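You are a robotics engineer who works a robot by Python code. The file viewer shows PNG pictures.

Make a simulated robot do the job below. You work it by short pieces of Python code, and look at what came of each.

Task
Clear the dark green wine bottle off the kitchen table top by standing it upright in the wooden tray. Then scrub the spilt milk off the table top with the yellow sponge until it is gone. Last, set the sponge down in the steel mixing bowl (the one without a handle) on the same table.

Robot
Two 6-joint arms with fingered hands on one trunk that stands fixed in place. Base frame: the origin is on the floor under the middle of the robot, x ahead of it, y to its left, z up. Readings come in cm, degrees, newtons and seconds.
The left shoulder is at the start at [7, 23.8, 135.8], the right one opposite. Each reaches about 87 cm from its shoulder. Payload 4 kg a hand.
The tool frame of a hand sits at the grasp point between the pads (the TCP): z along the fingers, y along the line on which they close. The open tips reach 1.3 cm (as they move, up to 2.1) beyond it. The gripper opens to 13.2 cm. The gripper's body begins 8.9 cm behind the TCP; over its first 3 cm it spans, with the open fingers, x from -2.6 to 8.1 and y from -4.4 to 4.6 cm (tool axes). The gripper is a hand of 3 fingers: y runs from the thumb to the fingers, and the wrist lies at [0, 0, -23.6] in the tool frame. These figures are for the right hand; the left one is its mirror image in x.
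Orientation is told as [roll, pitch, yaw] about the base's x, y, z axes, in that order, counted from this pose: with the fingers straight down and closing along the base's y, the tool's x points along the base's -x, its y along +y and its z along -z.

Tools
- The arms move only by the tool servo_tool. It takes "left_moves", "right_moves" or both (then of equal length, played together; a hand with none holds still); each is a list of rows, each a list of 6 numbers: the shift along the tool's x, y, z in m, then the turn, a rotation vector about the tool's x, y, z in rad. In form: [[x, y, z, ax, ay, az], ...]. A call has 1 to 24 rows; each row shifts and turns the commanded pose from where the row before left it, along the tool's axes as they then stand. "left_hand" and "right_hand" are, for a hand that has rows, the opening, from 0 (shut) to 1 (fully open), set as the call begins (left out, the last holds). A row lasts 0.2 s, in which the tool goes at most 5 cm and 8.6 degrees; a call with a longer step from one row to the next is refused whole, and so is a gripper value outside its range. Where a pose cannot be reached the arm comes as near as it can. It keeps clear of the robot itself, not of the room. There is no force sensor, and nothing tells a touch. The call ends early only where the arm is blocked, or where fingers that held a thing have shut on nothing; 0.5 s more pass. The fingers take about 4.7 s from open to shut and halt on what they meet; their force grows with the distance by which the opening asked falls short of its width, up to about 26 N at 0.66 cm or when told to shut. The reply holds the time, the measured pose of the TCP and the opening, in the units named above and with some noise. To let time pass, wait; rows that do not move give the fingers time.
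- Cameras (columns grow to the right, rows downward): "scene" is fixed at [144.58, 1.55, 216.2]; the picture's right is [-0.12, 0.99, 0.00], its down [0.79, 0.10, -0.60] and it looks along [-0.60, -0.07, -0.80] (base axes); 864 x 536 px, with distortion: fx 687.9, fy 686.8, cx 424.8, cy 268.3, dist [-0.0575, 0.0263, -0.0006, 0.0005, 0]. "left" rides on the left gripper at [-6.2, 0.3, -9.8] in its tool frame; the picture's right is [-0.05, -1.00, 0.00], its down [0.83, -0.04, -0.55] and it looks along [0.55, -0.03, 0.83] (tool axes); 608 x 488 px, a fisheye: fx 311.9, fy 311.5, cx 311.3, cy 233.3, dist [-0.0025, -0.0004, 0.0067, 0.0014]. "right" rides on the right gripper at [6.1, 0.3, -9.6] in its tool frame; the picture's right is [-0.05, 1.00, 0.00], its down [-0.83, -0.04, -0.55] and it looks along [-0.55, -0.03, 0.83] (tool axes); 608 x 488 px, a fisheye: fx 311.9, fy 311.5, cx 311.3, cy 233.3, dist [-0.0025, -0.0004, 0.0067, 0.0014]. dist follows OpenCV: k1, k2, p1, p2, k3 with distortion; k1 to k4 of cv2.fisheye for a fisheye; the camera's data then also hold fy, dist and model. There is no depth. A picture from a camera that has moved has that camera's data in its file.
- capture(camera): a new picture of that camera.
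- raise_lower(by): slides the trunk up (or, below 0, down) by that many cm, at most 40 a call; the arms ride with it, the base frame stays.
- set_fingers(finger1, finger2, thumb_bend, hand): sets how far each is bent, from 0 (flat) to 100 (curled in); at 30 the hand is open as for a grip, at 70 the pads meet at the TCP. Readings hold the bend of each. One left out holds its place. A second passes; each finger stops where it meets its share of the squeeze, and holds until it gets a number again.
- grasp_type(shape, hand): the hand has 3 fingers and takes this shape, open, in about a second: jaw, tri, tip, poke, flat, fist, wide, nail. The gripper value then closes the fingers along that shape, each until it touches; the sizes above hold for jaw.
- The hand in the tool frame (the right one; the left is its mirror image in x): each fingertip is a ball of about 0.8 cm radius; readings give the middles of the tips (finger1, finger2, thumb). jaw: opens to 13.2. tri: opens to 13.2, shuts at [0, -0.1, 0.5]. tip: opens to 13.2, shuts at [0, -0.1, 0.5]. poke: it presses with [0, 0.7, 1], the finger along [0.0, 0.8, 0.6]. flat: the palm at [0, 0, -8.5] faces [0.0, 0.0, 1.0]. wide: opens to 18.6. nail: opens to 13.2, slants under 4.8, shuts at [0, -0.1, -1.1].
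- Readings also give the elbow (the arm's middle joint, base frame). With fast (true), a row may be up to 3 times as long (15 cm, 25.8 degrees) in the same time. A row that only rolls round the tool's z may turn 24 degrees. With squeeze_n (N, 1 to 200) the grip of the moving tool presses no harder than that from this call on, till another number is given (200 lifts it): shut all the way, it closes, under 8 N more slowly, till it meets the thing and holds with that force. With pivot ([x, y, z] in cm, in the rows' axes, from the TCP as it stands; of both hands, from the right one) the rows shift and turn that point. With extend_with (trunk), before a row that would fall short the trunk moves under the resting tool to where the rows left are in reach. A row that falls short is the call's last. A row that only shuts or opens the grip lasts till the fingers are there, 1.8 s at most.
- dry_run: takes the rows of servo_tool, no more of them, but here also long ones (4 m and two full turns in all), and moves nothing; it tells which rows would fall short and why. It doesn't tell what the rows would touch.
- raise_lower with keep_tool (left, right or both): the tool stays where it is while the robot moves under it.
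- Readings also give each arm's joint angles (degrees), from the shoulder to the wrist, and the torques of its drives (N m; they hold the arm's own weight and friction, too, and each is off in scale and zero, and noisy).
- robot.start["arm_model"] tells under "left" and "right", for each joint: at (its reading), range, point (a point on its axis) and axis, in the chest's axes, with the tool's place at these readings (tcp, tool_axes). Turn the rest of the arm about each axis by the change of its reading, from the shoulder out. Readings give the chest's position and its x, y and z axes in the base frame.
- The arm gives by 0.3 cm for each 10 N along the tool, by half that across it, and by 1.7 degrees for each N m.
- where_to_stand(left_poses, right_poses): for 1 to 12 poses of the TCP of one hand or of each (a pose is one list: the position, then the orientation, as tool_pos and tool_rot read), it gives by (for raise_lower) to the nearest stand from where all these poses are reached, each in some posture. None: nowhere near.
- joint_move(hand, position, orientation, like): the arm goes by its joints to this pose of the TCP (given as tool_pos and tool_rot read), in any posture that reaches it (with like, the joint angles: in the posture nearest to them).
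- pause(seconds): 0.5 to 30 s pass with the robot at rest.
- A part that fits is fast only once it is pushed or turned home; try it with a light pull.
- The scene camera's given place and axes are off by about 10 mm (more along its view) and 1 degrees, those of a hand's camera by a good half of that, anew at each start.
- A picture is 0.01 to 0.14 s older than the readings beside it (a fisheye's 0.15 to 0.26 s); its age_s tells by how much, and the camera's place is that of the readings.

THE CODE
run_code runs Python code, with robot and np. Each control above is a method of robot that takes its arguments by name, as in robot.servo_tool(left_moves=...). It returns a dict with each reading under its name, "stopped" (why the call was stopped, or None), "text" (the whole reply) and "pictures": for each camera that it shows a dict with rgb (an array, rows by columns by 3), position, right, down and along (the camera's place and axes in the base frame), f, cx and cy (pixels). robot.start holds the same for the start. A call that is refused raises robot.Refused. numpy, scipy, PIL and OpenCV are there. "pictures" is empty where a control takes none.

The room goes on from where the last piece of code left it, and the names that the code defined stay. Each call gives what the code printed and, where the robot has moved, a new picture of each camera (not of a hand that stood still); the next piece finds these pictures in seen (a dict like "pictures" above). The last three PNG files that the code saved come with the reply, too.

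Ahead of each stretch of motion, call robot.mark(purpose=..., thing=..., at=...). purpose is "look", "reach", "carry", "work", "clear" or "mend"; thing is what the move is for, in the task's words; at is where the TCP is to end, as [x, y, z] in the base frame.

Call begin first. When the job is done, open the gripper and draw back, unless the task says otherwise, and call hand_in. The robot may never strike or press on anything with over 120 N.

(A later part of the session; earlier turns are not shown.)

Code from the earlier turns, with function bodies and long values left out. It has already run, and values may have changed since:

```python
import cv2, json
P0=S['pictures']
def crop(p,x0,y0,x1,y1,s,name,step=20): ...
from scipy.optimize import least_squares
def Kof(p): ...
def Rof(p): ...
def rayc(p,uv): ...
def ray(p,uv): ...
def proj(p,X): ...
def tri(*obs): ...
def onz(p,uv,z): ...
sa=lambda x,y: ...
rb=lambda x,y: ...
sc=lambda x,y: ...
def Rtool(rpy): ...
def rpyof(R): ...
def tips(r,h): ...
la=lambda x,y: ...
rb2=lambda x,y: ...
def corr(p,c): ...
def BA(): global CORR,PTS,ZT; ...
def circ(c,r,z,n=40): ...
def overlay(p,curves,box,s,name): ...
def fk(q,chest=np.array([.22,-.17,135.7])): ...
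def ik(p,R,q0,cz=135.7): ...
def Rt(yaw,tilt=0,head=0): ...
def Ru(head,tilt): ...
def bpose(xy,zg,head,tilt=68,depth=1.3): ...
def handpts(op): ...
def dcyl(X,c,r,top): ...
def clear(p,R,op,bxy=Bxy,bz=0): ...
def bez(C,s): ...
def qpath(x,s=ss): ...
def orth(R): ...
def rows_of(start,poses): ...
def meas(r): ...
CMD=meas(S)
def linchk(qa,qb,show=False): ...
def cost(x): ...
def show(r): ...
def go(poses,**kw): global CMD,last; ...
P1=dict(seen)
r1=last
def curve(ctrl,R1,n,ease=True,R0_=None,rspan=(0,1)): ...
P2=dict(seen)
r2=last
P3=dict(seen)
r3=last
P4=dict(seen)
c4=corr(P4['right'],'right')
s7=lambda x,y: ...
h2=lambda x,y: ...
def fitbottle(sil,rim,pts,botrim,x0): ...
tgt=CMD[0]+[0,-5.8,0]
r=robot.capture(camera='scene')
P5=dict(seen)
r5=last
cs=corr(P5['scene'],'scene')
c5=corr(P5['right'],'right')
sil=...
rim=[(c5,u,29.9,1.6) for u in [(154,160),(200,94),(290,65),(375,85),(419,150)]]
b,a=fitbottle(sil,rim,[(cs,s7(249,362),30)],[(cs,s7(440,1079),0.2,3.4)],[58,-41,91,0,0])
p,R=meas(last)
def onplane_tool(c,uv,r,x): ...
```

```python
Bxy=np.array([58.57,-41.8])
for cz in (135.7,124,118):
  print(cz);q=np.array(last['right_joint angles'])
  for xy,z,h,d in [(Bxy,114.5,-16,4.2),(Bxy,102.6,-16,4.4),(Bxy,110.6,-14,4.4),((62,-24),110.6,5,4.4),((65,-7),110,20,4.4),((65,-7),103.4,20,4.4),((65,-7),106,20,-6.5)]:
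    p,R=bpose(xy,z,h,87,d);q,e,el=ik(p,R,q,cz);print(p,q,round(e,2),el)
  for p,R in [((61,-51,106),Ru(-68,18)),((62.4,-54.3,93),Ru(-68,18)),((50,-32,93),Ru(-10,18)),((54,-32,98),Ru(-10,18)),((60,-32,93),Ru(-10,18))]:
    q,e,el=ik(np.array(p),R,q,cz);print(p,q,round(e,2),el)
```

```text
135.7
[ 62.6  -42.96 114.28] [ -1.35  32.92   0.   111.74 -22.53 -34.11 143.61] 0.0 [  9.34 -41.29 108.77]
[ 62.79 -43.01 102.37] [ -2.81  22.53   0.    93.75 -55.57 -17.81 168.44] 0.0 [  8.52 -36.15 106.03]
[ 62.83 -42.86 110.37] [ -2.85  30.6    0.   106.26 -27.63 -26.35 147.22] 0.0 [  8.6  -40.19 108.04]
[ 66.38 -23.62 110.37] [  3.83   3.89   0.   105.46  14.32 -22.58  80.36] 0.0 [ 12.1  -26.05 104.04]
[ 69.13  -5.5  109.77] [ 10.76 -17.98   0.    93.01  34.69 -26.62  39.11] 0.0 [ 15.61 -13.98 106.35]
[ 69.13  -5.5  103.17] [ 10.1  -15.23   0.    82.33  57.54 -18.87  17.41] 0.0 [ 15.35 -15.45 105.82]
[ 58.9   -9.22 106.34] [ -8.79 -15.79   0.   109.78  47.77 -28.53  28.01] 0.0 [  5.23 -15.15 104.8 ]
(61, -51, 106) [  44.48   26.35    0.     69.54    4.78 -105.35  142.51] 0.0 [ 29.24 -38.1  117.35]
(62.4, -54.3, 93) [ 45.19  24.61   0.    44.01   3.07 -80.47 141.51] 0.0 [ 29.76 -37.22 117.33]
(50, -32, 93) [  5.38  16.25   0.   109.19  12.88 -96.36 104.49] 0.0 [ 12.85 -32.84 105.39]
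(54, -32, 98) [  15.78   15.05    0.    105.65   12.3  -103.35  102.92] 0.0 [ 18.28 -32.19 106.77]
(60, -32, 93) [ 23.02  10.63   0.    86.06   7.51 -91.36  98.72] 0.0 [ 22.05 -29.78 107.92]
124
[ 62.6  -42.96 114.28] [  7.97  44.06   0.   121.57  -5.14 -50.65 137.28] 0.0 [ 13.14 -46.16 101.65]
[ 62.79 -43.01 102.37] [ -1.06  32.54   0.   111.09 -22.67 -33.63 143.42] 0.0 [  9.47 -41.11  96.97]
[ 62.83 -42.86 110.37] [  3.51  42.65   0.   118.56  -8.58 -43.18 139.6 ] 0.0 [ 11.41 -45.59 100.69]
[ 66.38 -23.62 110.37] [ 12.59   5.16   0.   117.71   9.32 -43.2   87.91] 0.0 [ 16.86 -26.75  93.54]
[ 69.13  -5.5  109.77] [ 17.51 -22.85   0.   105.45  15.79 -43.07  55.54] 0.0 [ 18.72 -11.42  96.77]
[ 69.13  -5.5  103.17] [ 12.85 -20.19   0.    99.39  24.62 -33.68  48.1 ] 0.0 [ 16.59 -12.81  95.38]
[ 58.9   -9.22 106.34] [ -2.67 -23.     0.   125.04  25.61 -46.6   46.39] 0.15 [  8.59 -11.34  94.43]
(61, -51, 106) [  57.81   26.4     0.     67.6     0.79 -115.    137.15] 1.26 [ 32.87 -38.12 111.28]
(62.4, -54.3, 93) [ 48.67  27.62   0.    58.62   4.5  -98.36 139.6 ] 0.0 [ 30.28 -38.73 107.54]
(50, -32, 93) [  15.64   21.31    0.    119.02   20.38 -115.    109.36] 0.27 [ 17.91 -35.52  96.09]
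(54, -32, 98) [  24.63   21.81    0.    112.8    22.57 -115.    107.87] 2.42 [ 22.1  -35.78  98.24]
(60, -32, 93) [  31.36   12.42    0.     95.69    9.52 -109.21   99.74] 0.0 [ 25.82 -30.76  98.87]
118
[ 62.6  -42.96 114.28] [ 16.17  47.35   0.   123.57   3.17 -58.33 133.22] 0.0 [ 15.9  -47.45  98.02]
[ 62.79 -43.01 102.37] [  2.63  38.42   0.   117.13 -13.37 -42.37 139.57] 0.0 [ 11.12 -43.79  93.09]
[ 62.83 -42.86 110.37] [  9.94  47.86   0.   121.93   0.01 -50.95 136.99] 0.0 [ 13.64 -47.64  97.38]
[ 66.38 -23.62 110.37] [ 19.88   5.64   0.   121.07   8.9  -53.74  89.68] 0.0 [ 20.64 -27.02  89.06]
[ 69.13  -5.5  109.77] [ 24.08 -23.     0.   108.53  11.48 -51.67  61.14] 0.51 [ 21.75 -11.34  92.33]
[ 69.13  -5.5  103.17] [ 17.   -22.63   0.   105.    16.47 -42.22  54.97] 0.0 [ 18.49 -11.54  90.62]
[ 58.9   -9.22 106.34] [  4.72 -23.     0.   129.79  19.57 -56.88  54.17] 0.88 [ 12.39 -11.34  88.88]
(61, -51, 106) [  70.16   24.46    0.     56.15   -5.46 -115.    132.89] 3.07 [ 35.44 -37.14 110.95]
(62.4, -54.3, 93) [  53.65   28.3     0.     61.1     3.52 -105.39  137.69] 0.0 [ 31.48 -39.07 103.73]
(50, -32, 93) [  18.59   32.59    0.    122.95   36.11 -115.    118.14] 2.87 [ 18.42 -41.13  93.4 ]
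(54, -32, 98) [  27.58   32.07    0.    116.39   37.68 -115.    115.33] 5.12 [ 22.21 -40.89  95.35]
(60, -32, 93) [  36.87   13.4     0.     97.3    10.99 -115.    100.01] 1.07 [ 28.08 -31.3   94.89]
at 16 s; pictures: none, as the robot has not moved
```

```python
def handpts(op):
    o=[0,6.8,11,13.2];J=np.array([[3.0,-9.2,1.15],[np.interp(op,o,[3.5,5.6,5.85,5.75]),-5,1.05],[np.interp(op,o,[2,4.75,6.35,7]),-1.9,.9],[op/2+.82,.5,.82]])
    P=[]
    for i in range(3):
        for s in (0,.5,1):
            y,z,r=J[i]+(J[i+1]-J[i])*s;P+=[(1.2,y,z,r),(-1.2,y,z,r),(0,-y,z,r)]
    P+=[(0,1.9,-11.3,2.8),(0,-1.9,-11.3,2.8),(0,0,-11.3,2.8),(0,0,-14,3.6),(0,0,-18,3.6),(0,0,-23,4.5),(6.7,0,-10.9,2)]
    return np.array(P)
sm=lambda t:(lambda u:3*u*u-2*u**3)(np.clip(t,0,1))
p,R=CMD
loc=np.linalg.solve(np.c_[R[:2,2],R[:2,1]],p[:2]-Bxy);d0,y0=loc;z0=p[2]-d0*R[2,2];print(d0,y0,z0)
pa=[];N=22;q=np.array(last['right_joint angles']);ok=True
for i in range(1,N+1):
    t=i/N
    pp_,RR=bpose(Bxy,z0+(102.6-z0)*sm((t-.27)/.73),-14+4*sm(t),68+17*sm(t/.7),d0+(4.0-d0)*sm(t/.35)+.55*sm((t-.7)/.3))
    pp_=pp_+RR[:,1]*y0*(1-sm(t/.5));pa.append((pp_,RR))
    op=np.clip((i*.2-.3)*2.7,0,9.5);q,e,_=ik(pp_,RR,q)
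    H=handpts(op);X=pp_+H[:,:3]@RR.T;rad=np.interp(X[:,2]-.5,[107.5,109,111.4,113.5,115.5,121],[3.65,3.35,2.55,1.7,1.65,1.65])
    cb=(np.hypot(*(X[:,:2]-Bxy).T)-rad-H[:,3]).min();cc=clear(pp_,RR,op,Bxy)[1]
    print(i,pp_,round(op,1),round(cb,2),round(cc,2),q[4:],round(e,2));ok&=(cb>-.05 and cc>1 and e<.05)
print(ok)
if ok:
    robot.mark(purpose='mend',thing='dark green wine bottle',at=[float(v) for v in pa[-1][0]])
    r=go(pa,right_hand=.72)
```

```text
4.903241149729494 -0.47239960826549143 114.48725855169778
1 [ 63.06 -42.44 112.68] 0.0 -0.69 11.53 [  6.85 -54.21 123.14] 0.0
2 [ 62.97 -42.45 112.77] 0.3 -0.58 11.5 [  6.39 -53.5  123.74] 0.0
3 [ 62.85 -42.45 112.89] 0.8 -0.37 11.43 [  5.63 -52.37 124.69] 0.0
4 [ 62.71 -42.47 113.04] 1.4 -0.22 11.35 [  4.59 -50.9  125.91] 0.0
5 [ 62.57 -42.48 113.19] 1.9 -0.03 11.27 [  3.25 -49.13 127.35] 0.0
6 [ 62.46 -42.51 113.33] 2.4 0.18 11.18 [  1.64 -47.14 128.93] 0.0
7 [ 62.39 -42.54 113.32] 3.0 0.37 10.95 [ -0.36 -44.76 130.56] 0.0
8 [ 62.39 -42.58 113.05] 3.5 0.49 10.48 [ -2.77 -41.95 132.14] 0.0
9 [ 62.41 -42.61 112.57] 4.1 0.54 9.83 [ -5.56 -38.84 133.8 ] 0.0
10 [ 62.42 -42.63 111.91] 4.6 0.54 9.03 [ -8.68 -35.59 135.58] 0.0
11 [ 62.44 -42.62 111.11] 5.1 0.48 8.12 [-12.06 -32.3  137.52] 0.0
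12 [ 62.46 -42.61 110.19] 5.7 0.41 7.13 [-15.63 -29.1  139.66] 0.0
13 [ 62.47 -42.59 109.19] 6.2 0.41 6.11 [-19.28 -26.09 141.98] 0.0
14 [ 62.48 -42.57 108.13] 6.8 0.55 5.08 [-22.84 -23.4  144.37] 0.0
15 [ 62.48 -42.56 107.06] 7.3 0.56 4.17 [-25.96 -21.13 146.51] 0.0
16 [ 62.5  -42.54 105.99] 7.8 0.5 3.4 [-28.39 -19.28 148.15] 0.0
17 [ 62.57 -42.54 104.98] 8.4 0.48 2.82 [-30.82 -17.55 149.83] 0.0
18 [ 62.67 -42.55 104.08] 8.9 0.43 2.5 [-33.3  -16.   151.62] 0.0
19 [ 62.8  -42.56 103.31] 9.5 0.38 2.4 [-35.72 -14.67 153.45] 0.0
20 [ 62.91 -42.57 102.72] 9.5 0.32 2.46 [-37.86 -13.66 155.12] 0.0
21 [ 63.   -42.58 102.34] 9.5 0.28 2.51 [-39.39 -13.   156.35] 0.0
22 [ 63.03 -42.59 102.2 ] 9.5 0.26 2.53 [-39.96 -12.77 156.81] 0.0
False
at 16 s; pictures: none, as the robot has not moved
```

```python
robot.mark(purpose='mend',thing='dark green wine bottle',at=[float(v) for v in pa[-1][0]])
r=go(pa,right_hand=.72)
pc=robot.capture(camera='scene')['pictures']['scene'];crop(pc,220,140,380,310,7,'a.png',10)
def captop(pc,near,w=16):
    x,y=int(near[0]),int(near[1]);im=pc['rgb'][y-w:y+w,x-w:x+w].astype(int)
    m=(im[...,0]>175)&(im[...,0]-im[...,1]>95)&(im[...,1]-im[...,2]<25)
    n,lab,st,ce=cv2.connectedComponentsWithStats(m.astype(np.uint8));k=1+np.argmax(st[1:,4]);return ce[k]+[x-w,y-w]
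for nm,s_,nr in (('0',P0['scene'],(249,200)),('5',P5['scene'],(255,191)),('now',pc,(255,191))):
    u=captop(s_,nr);print(nm,u,onz(cs,u,120.86))
```

```text
t 21.1 stop None pos [ 62.86 -42.58 102.23] err [-0.17  0.01  0.03] rerr [-0.2  -0.07  0.21] open 9.38 bend [41.0, 41.0, 42.0]
  q [-4.2, 26.9, 0.0, 94.5, -41.5, -12.9, 158.7] tau [9.24, 6.08, 1.38, 5.33, -0.2, 0.34, -0.07] chest [0.17, -0.0, 135.72]
0 [249.31 200.62] [ 61.16 -42.13 120.86]
5 [255.02 191.25] [ 58.68 -41.64 120.86]
now [254.94 191.41] [ 58.73 -41.64 120.86]
at 21 s; pictures: scene, right, a.png
```

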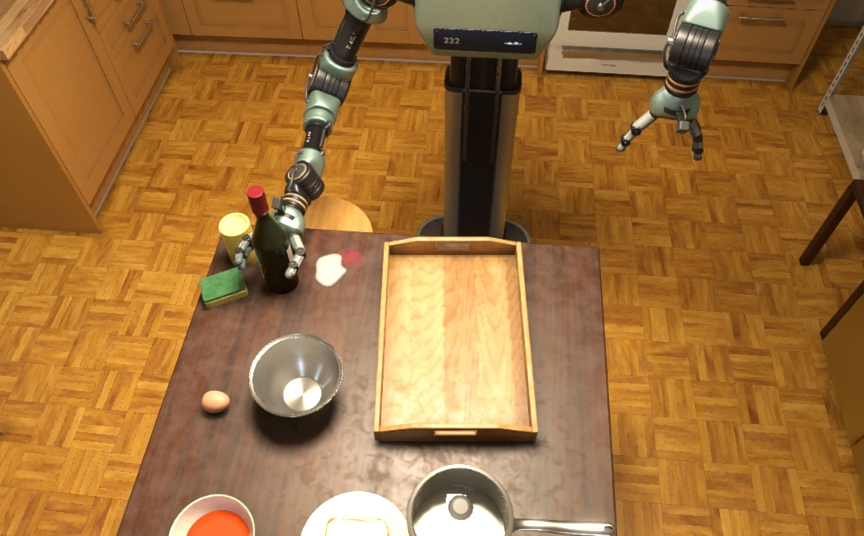

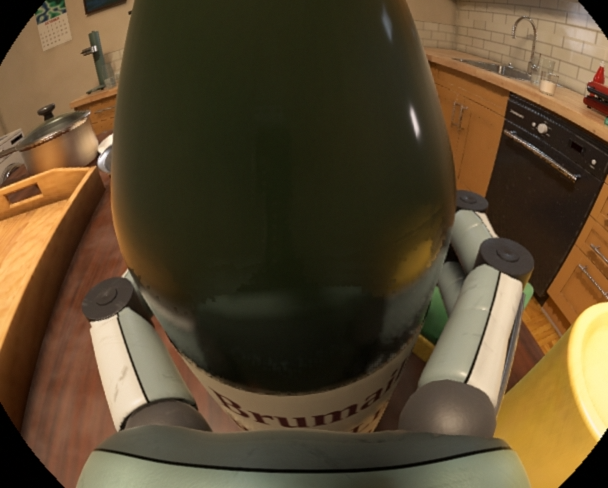

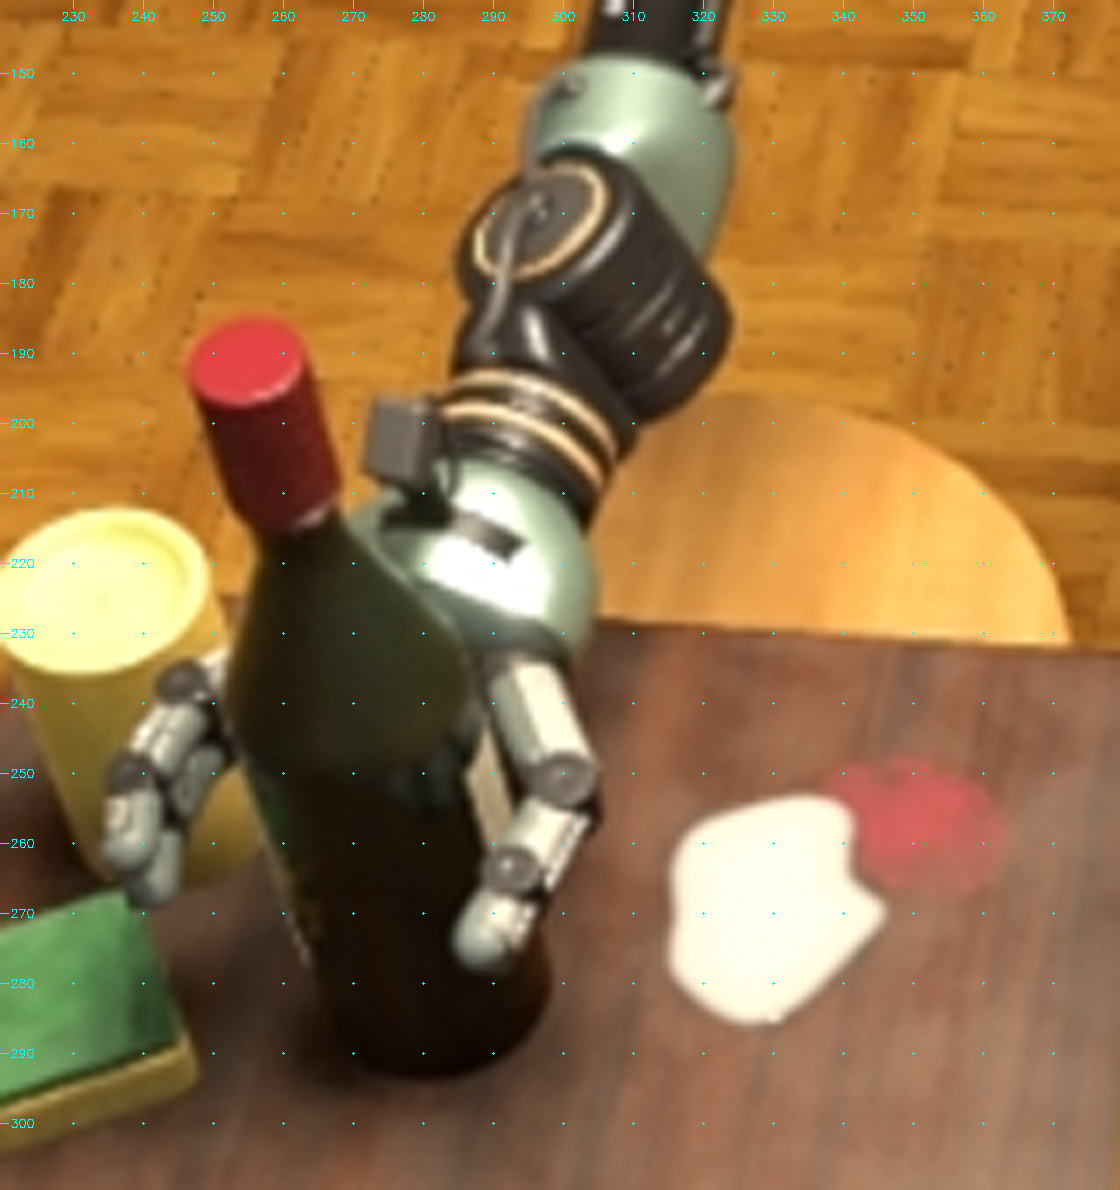

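```python
Bxy=np.array([58.67,-41.72])
pn=CMD[0]+[.15,.08,0]
r=go([(pn,CMD[1])]*12,right_hand=0.0,squeeze_n=200)
print(r['right_fingertips'])
pc=robot.capture(camera='scene')['pictures']['scene'];crop(pc,220,140,380,310,7,'a.png',10)
u=captop(pc,(255,191));print(u,onz(cs,u,120.86))
```

```text
t 24.0 stop None pos [ 63.   -42.55 102.18] err [-0.18 -0.04 -0.02] rerr [-0.19  0.03  0.01] open 3.19 bend [64.0, 65.0, 59.0]
  q [-3.9, 26.8, 0.0, 94.3, -40.7, -12.8, 157.8] tau [9.56, 5.79, 1.19, 5.01, -0.18, 0.27, -0.03] chest [0.17, -0.01, 135.72]
[[1.21, 1.9, 0.4], [-1.19, 1.83, 0.42], [0.01, -2.54, 0.28]]
[254.94 191.41] [ 58.73 -41.64 120.86]
at 24 s; pictures: scene, right, a.png
```

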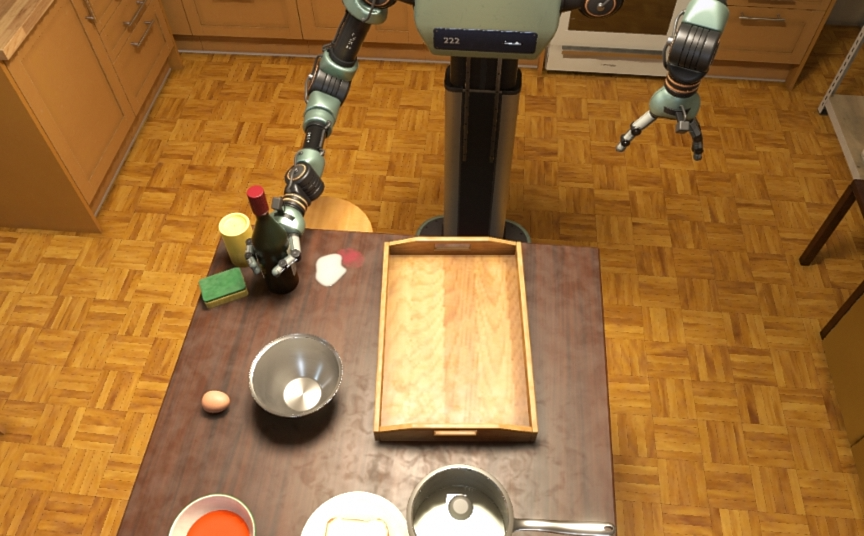

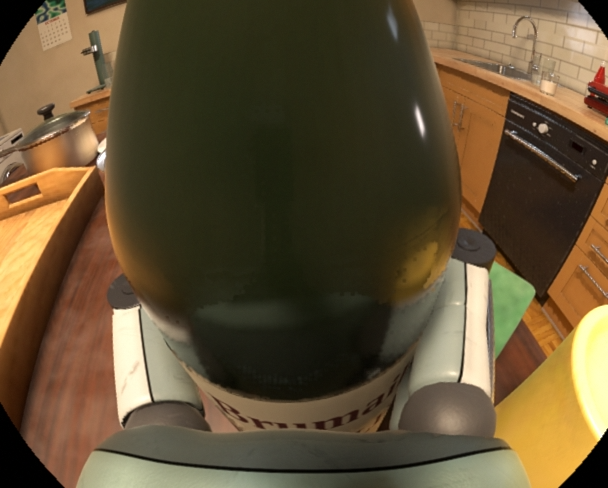

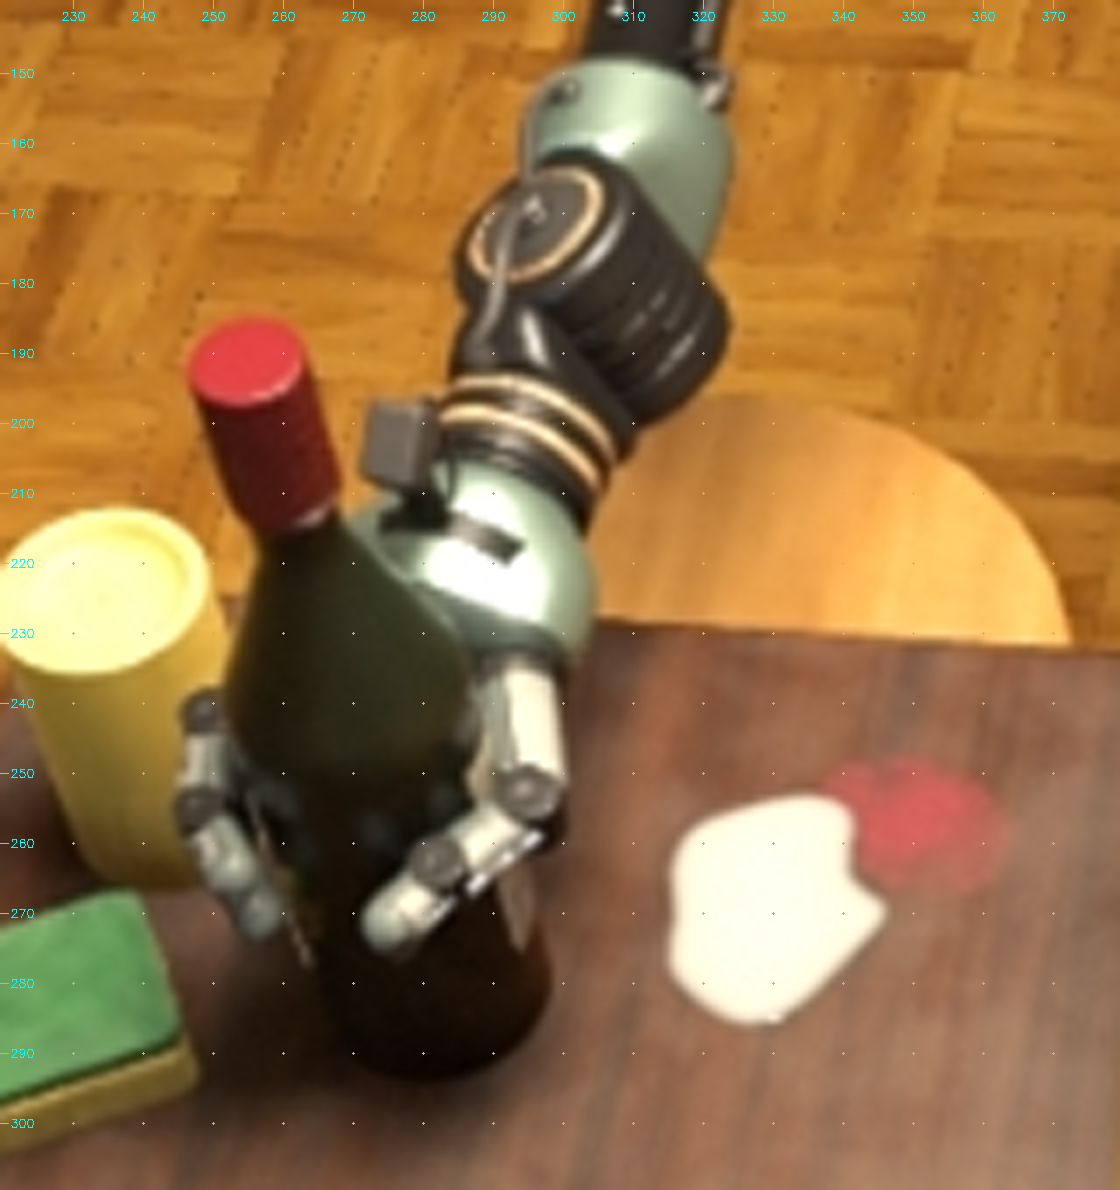

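```python
P6=dict(seen);r6=last
pG,RG=meas(last)
base_t=RG.T@(np.r_[Bxy,ZT]-pG); top_t=RG.T@(np.r_[58.73,-41.64,120.86]-pG)
TXY=np.array([64.,-7.])
pp,Rp=bpose(TXY,103.4,18,85,4.5)
robot.mark(purpose='carry',thing='dark green wine bottle',at=[float(v) for v in pp])
r=go(curve([CMD[0]+[0,0,2]],CMD[1],6))
p,R=meas(r);pr=proj(cs,p+R@top_t);print('top pred',pr,r['right_fingertips'])
pc=robot.capture(camera='scene')['pictures']['scene'];crop(pc,220,140,380,310,7,'a.png',10)
print(captop(pc,pr))
```

```text
t 25.8 stop None pos [ 63.19 -42.65 104.14] err [ 0.01 -0.14 -0.06] rerr [-0.14  0.22  0.01] open 3.22 bend [67.0, 68.0, 59.0]
  q [-4.2, 28.7, 0.0, 98.1, -31.5, -15.8, 150.2] tau [17.49, 8.0, 1.0, 10.75, -0.72, 1.21, -0.08] chest [0.56, -0.05, 135.78]
top pred [251.84 185.19] [[1.29, 1.53, 0.15], [-1.21, 1.47, 0.14], [-0.01, -2.23, 0.19]]
[252.65 185.13]
at 26 s; pictures: scene, right, a.png
```

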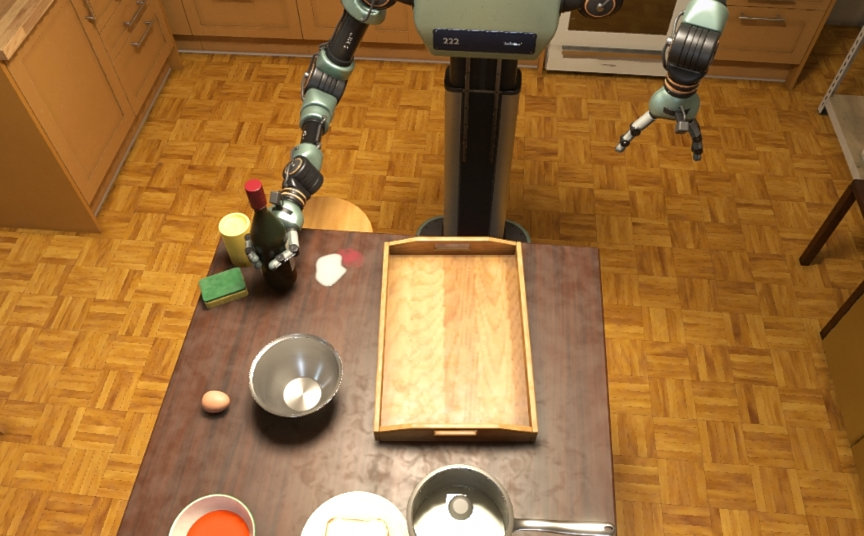

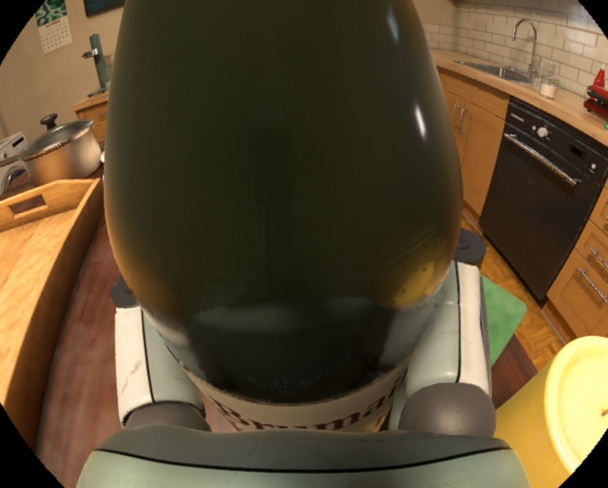

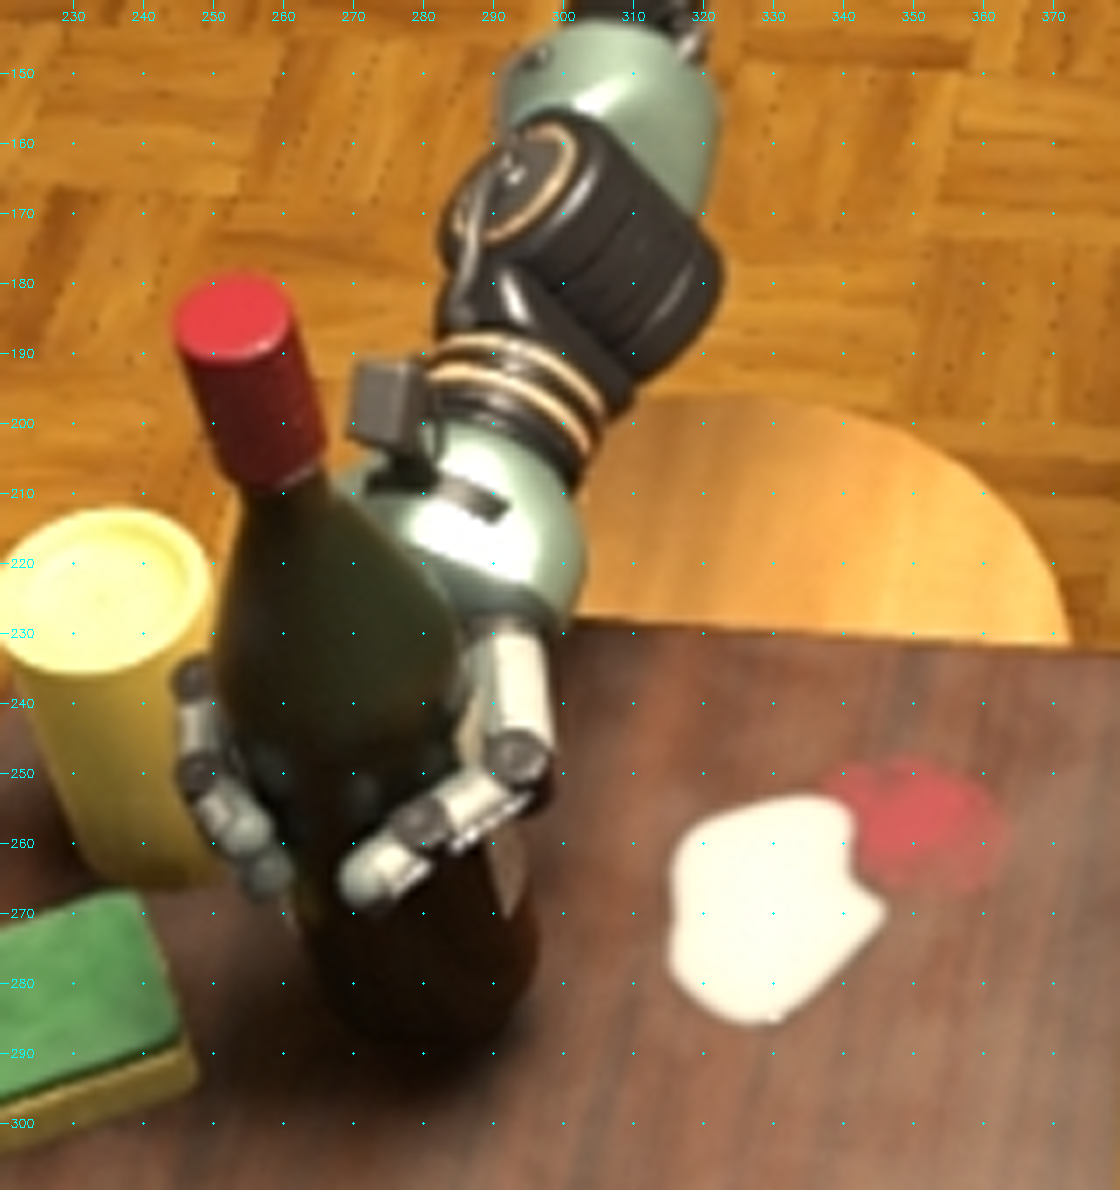

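```python
P7=dict(seen);r7=last
# tray floor height from the foot of the near and far inner walls
e=PTS['trayNL']-PTS['tray'];e[2]=0;e/=np.linalg.norm(e);n=np.array([e[1],-e[0],0])
c1=corr(P1['right'],'right')
for c,top,foot in ((cs,sc(119,103),sc(121,139)),(cs,sc(625,102),sc(620,139)),(c1,(80+330/3-.5,243/3-.5),(80+300/3-.5,292/3-.5))):
    T=onz(c,top,95.28);o,d=ray(c,foot);print(T,o+d*((T-o)@n)/(d@n))
pa=[];N=24;q=np.array(last['right_joint angles']);ok=True
b0=CMD[0]-4.5*CMD[1][:,2]
for i in range(1,N+1):
    t=i/N;s=sm((t-.06)/.86)
    z=b0[2]+5.7*sm(t/.36)-5.2*sm((t-.66)/.34)
    p,R=bpose(b0[:2]+(TXY-b0[:2])*s,z,-10+26*s,85,4.5);pa.append((p,R));q,er,_=ik(p,R,q);ok&=er<.05
    if i%2==0: print(p+R@base_t,q)
d=robot.dry_run(right_moves=rows_of(CMD,pa))['text'];print(d)
if ok and d.startswith('every'):
    r=go(pa)
    p,R=meas(r);pr=proj(cs,p+R@top_t);print('top pred',pr,'base',p+R@base_t,r['right_fingertips'])
    pc=robot.capture(camera='scene')['pictures']['scene'];crop(pc,350,150,510,330,6,'a.png',10)
    print(captop(pc,pr,11))
```

```text
[ 49.53 -18.26  95.28] [ 49.53 -18.34  91.95]
[47.01 10.24 95.28] [47.   10.26 91.87]
[ 93.84 -14.03  95.28] [ 93.67 -11.99  91.89]
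[ 58.87 -41.56  93.69] [ -3.32  28.46   0.    98.4  -28.58 -16.62 147.19]
[ 59.08 -40.17  95.45] [ -2.87  28.04   0.   101.69 -21.28 -19.02 139.23]
[ 59.51 -37.3   97.35] [ -1.61  25.09   0.   105.33 -12.6  -21.76 127.45]
[ 60.1  -33.34  98.53] [  0.14  19.12   0.   107.65  -4.66 -23.82 113.65]
[ 60.8  -28.66  98.62] [  1.74  10.93   0.   107.78   2.39 -24.47  98.71]
[ 61.54 -23.65  98.62] [  3.28   2.3    0.   106.84   8.87 -25.25  83.94]
[ 62.28 -18.69  98.62] [  4.73  -5.77   0.   104.92  14.08 -26.03  70.95]
[ 62.96 -14.15  98.61] [  6.09 -12.5    0.   102.29  17.85 -26.57  60.63]
[ 63.52 -10.42  97.72] [  7.02 -17.06   0.    98.29  21.89 -25.39  51.97]
[63.9  -7.87 95.94] [  7.57 -19.16   0.    93.49  27.34 -22.78  44.17]
[64.04 -6.88 94.2 ] [  7.77 -19.31   0.    89.83  32.77 -20.3   38.3 ]
[64.04 -6.88 93.42] [  7.72 -18.92   0.    88.55  35.29 -19.21  36.04]
right hand would fall short: row 16, 17, 18, 19, 20, 21, 22 (row 16: the arm would meet the robot's body; short by 2.0 cm and 1.0 degrees; the last pose is in reach with the trunk moved by -55.0 cm; with extend_with the robot looks for a place from which the rows are in reach)
right fingertips at the last pose, as now bent (base frame): [[68.8, -7.1, 106.0], [68.5, -7.1, 103.6], [67.6, -3.5, 104.8]]
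at 26 s; pictures: scene
```

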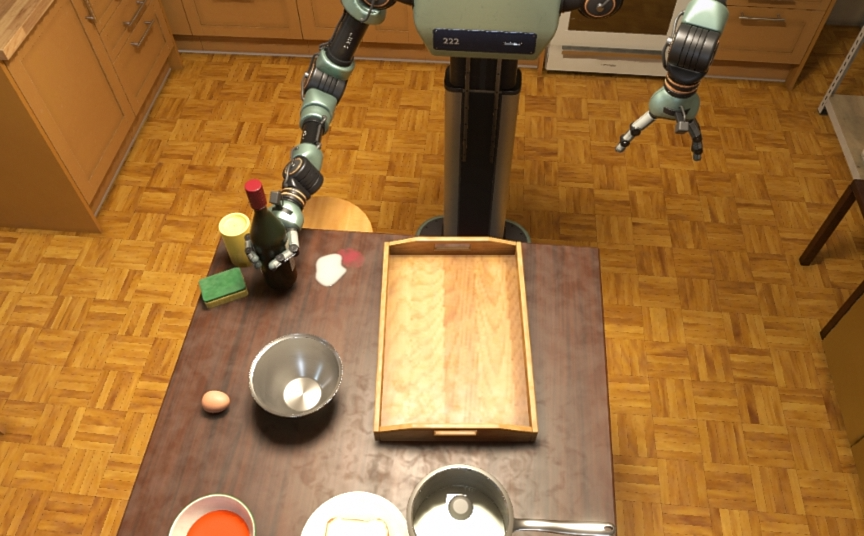

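```python
ZF=91.9;TXY=np.array([68.,-8.]);HD=33
pa=[];N=24;q=np.array(last['right_joint angles']);ok=True
for i in range(1,N+1):
    t=i/N;s=sm((t-.06)/.88)
    z=b0[2]+5.7*sm(t/.36)-5.0*sm((t-.68)/.32)
    p,R=bpose(b0[:2]+(TXY-b0[:2])*s,z,-10+(HD+10)*s,85,4.5);pa.append((p,R));q,er,_=ik(p,R,q);ok&=er<.05
    if i%2==0: print(p+R@base_t,q,'wrist',p-23.6*R[:,2])
d=robot.dry_run(right_moves=rows_of(CMD,pa))['text'];print(d)
d2=robot.dry_run(right_moves=rows_of(CMD,pa[1::2]+[bpose(TXY,103.6,HD,85,4.5),bpose(TXY,106,HD,78,-1),bpose(TXY,106,HD,70,-7)]))['text'];print(d2)
if ok and d.startswith('every') and d2.startswith('every'):
    robot.mark(purpose='carry',thing='dark green wine bottle',at=[float(v) for v in bpose(TXY,103.7,HD,85,4.5)[0]])
    r=go(pa)
    p,R=meas(r);pr=proj(cs,p+R@top_t);print('top pred',pr,'base',p+R@base_t,r['right_fingertips'])
    pc=robot.capture(camera='scene')['pictures']['scene'];crop(pc,330,180,490,360,6,'a.png',10)
    print(captop(pc,pr,11))
```

```text
[ 58.88 -41.57  93.69] [ -3.31  28.49   0.    98.38 -28.51 -16.58 147.14] wrist [ 40.04 -38.38 107.04]
[ 59.23 -40.27  95.45] [ -2.66  28.47   0.   101.22 -19.77 -18.27 138.2 ] wrist [ 40.31 -37.63 108.79]
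[ 59.96 -37.59  97.35] [ -0.98  26.52   0.   103.98  -7.43 -19.91 123.89] wrist [ 40.92 -36.08 110.69]
[ 60.96 -33.88  98.53] [  1.46  22.15   0.   105.12   6.39 -21.28 106.08] wrist [ 41.86 -33.94 111.87]
[ 62.15 -29.49  98.62] [  4.12  15.99   0.   103.92  20.6  -22.54  86.31] wrist [ 43.15 -31.41 111.96]
[ 63.44 -24.75  98.62] [  7.1    9.62   0.   101.58  32.64 -25.3   68.57] wrist [ 44.74 -28.66 111.96]
[ 64.72 -20.01  98.62] [ 10.29   3.76   0.    98.21  40.99 -28.83  54.96] wrist [ 46.54 -25.86 111.96]
[ 65.91 -15.62  98.62] [ 13.51  -1.13   0.    94.1   46.34 -32.2   45.15] wrist [ 48.38 -23.22 111.96]
[ 66.91 -11.91  98.01] [ 16.31  -4.72   0.    88.97  51.02 -34.17  36.86] wrist [ 50.07 -20.93 111.35]
[67.64 -9.24 96.28] [ 18.29  -6.8    0.    82.78  56.92 -34.27  28.18] wrist [ 51.36 -19.24 109.62]
[67.99 -7.94 94.46] [ 19.35  -7.52   0.    77.86  62.25 -33.59  21.24] wrist [ 52.01 -18.41 107.8 ]
[68.01 -7.87 93.62] [ 19.39  -7.44   0.    76.28  64.49 -33.    18.68] wrist [ 52.04 -18.36 106.96]
every row is in reach
right fingertips at the last pose, as now bent (base frame): [[72.6, -6.6, 106.1], [72.3, -6.7, 103.7], [70.4, -3.5, 104.9]]
every row is in reach
right fingertips at the last pose, as now bent (base frame): [[63.6, -12.5, 109.5], [62.8, -12.9, 107.3], [61.2, -9.5, 108.4]]
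t 31.2 stop None pos [ 71.6   -5.43 104.89] err [-0.16  0.13 -0.01] rerr [ 0.04  0.26 -0.01] open 3.22 bend [66.0, 67.0, 59.0]
  q [18.2, -7.5, 0.0, 78.3, 63.5, -33.4, 19.9] tau [26.37, -1.74, 1.05, 11.56, 2.22, 0.96, -0.02] chest [0.49, 0.16, 135.69]
top pred [425.63 230.47] base [67.79 -7.74 93.62] [[1.2, 1.61, 0.3], [-1.15, 1.57, 0.24], [-0.03, -2.34, 0.18]]
[425.08 229.33]
at 31 s; pictures: scene, right, a.png
```

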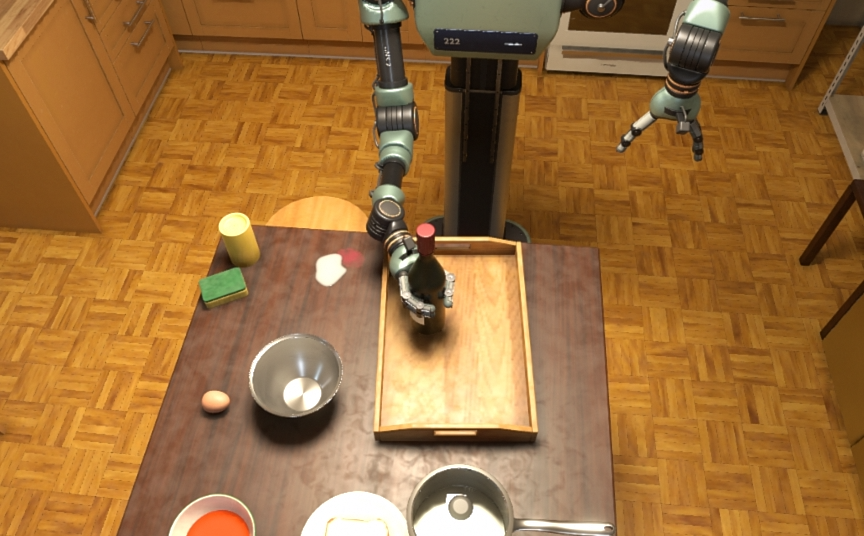

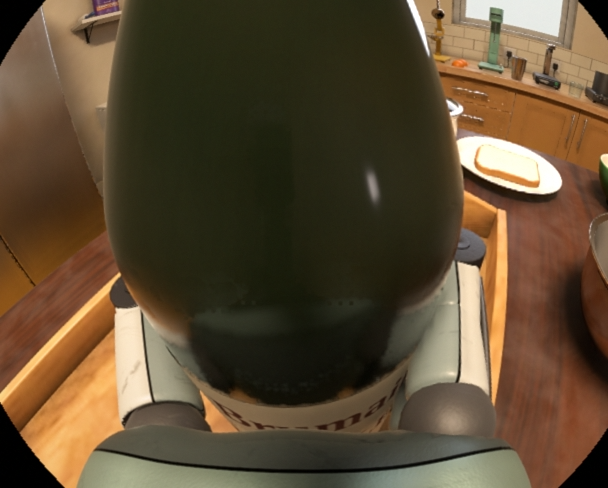

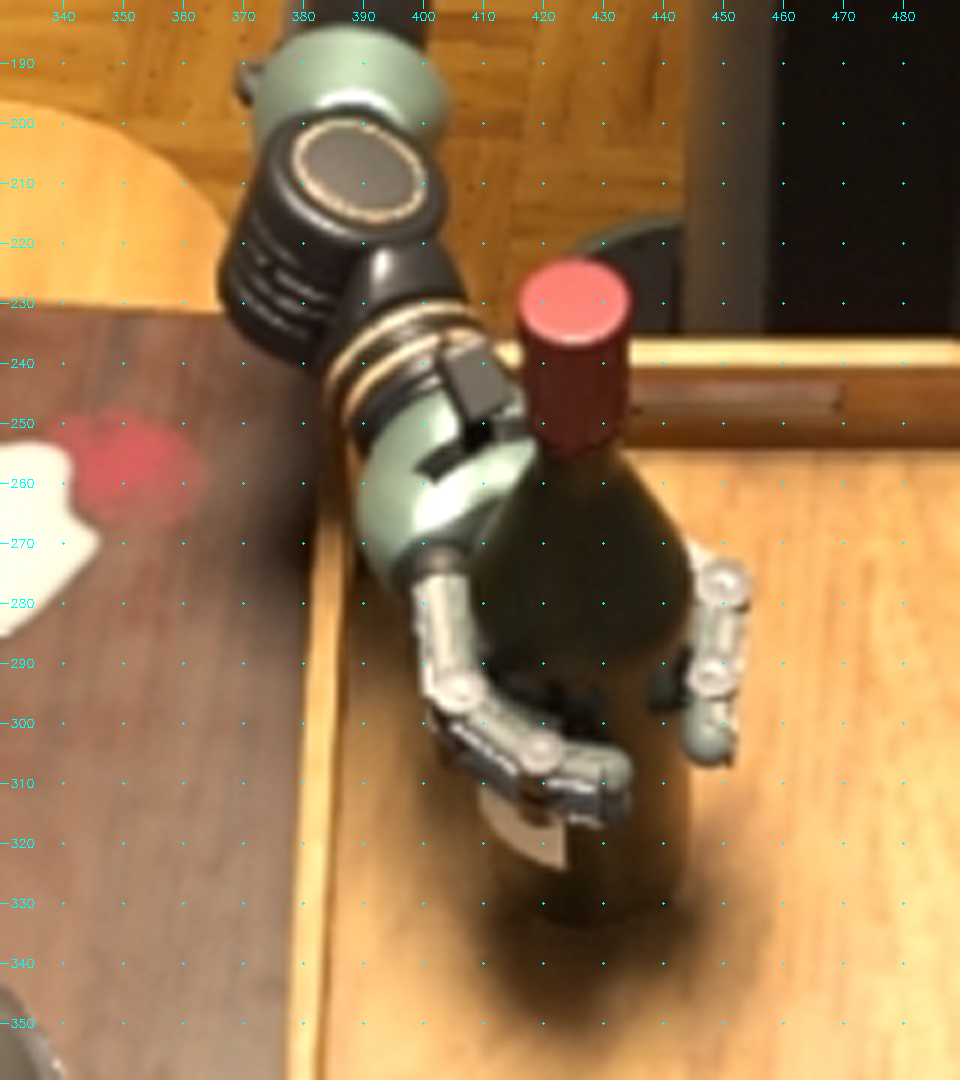

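```python
r=go(curve([CMD[0]+[0,0,-1.8]],CMD[1],7))
p,R=meas(r);pr=proj(cs,p+R@top_t);print('top pred',pr,'base',p+R@base_t,r['right_fingertips'])
pc=robot.capture(camera='scene')['pictures']['scene'];crop(pc,330,180,490,360,6,'a.png',10)
print(captop(pc,pr,11))
```

```text
t 32.9 stop None pos [ 71.65  -5.52 103.1 ] err [-0.11  0.04 -0.  ] rerr [0.1  0.06 0.1 ] open 3.22 bend [66.0, 67.0, 59.0]
  q [18.2, -7.1, 0.0, 75.1, 68.4, -32.2, 14.5] tau [25.99, -1.66, 0.81, 11.23, 1.95, 0.67, 0.01] chest [0.5, 0.16, 135.69]
top pred [425.14 236.86] base [67.89 -7.82 91.82] [[1.2, 1.61, 0.3], [-1.15, 1.57, 0.24], [-0.03, -2.34, 0.18]]
[424.89 235.57]
at 33 s; pictures: scene, right, a.png
```

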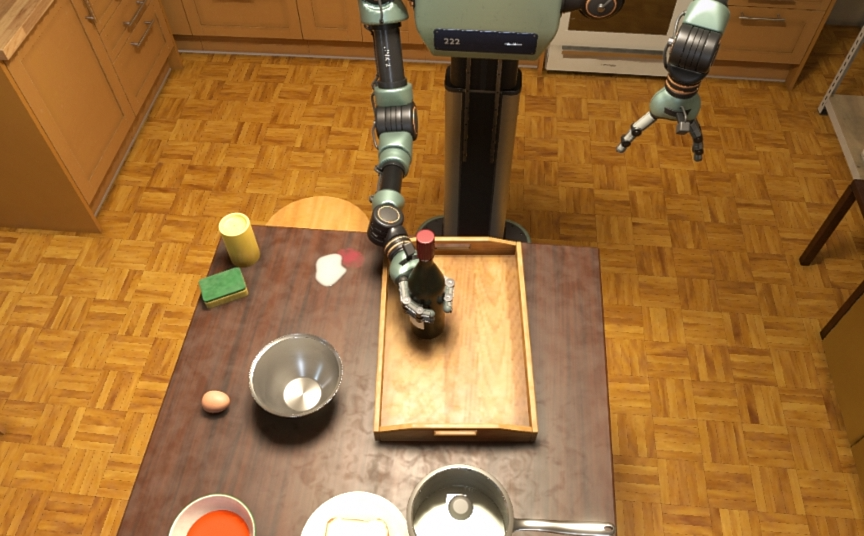

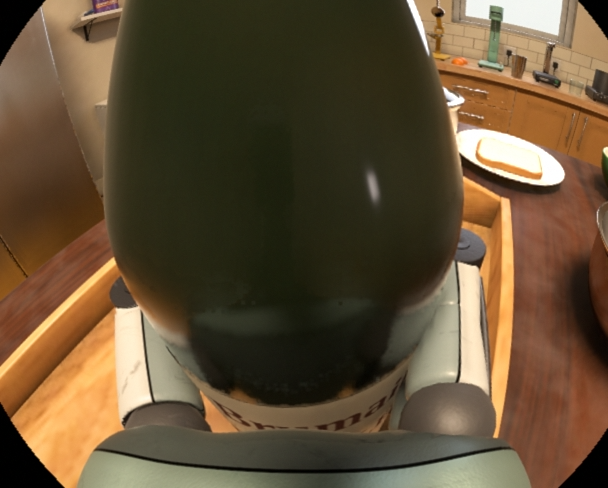

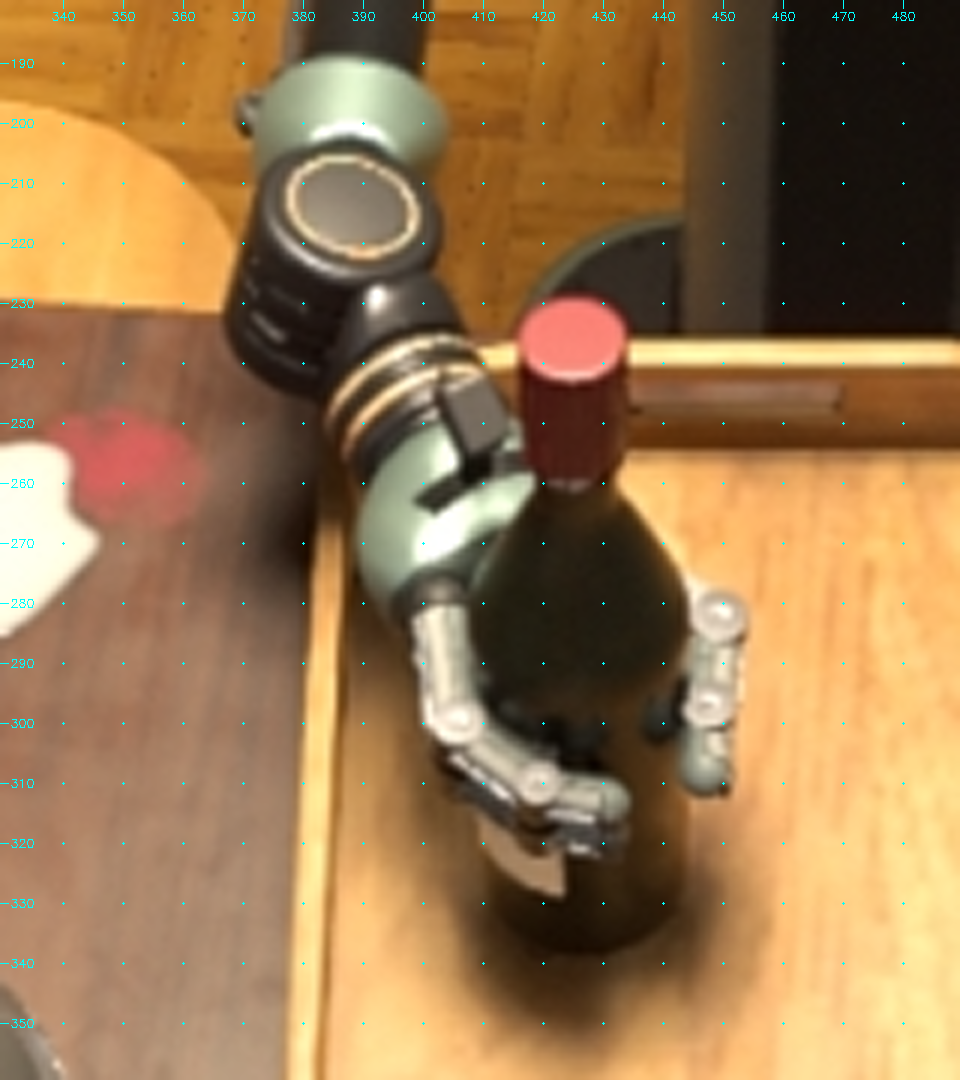

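```python
for k in range(2):
    r=go(curve([CMD[0]+[0,0,-.45]],CMD[1],2))
    p,R=meas(r);pr=proj(cs,p+R@top_t);print('top pred',pr,'base',p+R@base_t,r['right_fingertips'])
    if r['right_joint torques'][3]<8.5: break
pc=robot.capture(camera='scene')['pictures']['scene'];crop(pc,330,180,490,360,6,'a.png',10)
print(captop(pc,pr,11))
```

```text
t 33.4 stop None pos [ 71.63  -5.51 103.07] err [-0.13  0.05  0.42] rerr [-0.06  0.2  -0.  ] open 3.22 bend [66.0, 67.0, 59.0]
  q [18.5, -7.1, 0.0, 74.7, 68.4, -32.2, 14.3] tau [16.4, -1.31, 1.02, 5.96, 0.63, -0.09, -0.04] chest [0.4, 0.09, 135.69]
top pred [425.51 237.02] base [67.84 -7.84 91.8 ] [[1.2, 1.61, 0.3], [-1.15, 1.57, 0.24], [-0.03, -2.34, 0.18]]
[425.01 235.66]
at 33 s; pictures: scene, a.png
```

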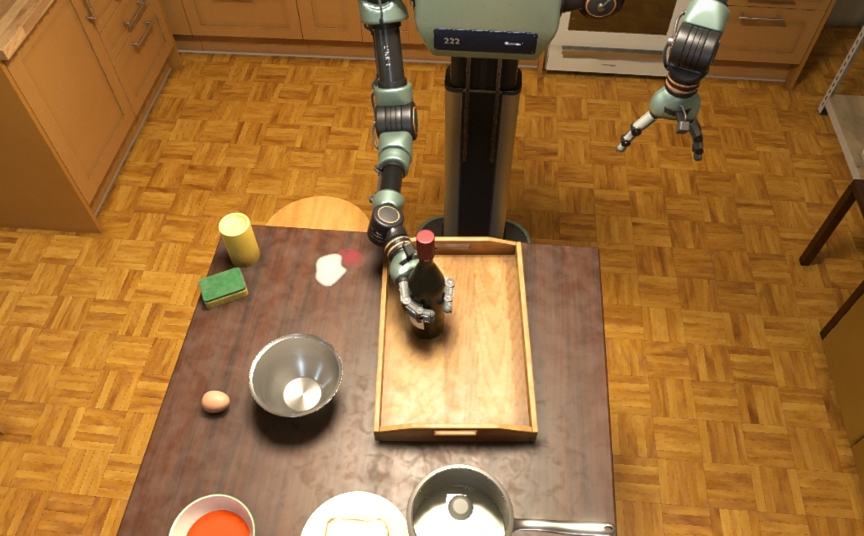

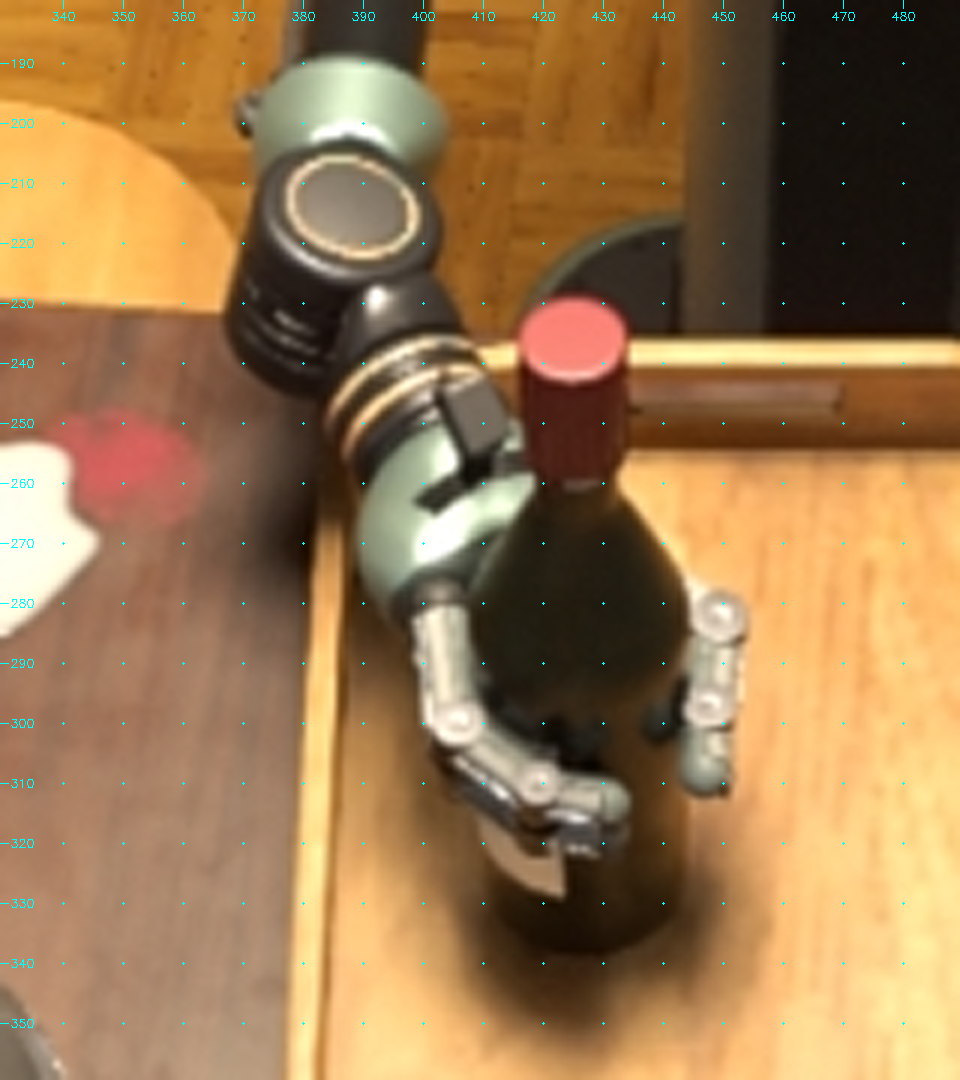

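```python
BT=np.array([67.8,-7.85])
robot.mark(purpose='clear',thing='dark green wine bottle',at=[float(v) for v in bpose(BT,104,HD,80,-7.5)[0]])
r=go([CMD]*13,right_hand=.8)
print(r['right_fingertips'])
pc=robot.capture(camera='scene')['pictures']['scene'];crop(pc,185,200,285,320,9,'a.png',10)
print(captop(pc,pr,11))
```

```text
t 38.3 stop None pos [ 71.56  -5.63 102.58] err [-0.2  -0.07 -0.07] rerr [-0.12 -0.08  0.31] open 10.24 bend [38.0, 38.0, 40.0]
  q [18.6, -6.9, 0.0, 73.5, 70.7, -31.8, 11.9] tau [16.53, -0.14, 1.07, 6.43, 0.56, 0.18, -0.06] chest [0.35, 0.14, 135.67]
[[1.11, 6.13, 0.47], [-1.21, 6.13, 0.5], [-0.01, -6.22, 0.39]]
[425.19 235.77]
at 38 s; pictures: scene, right, a.png
```

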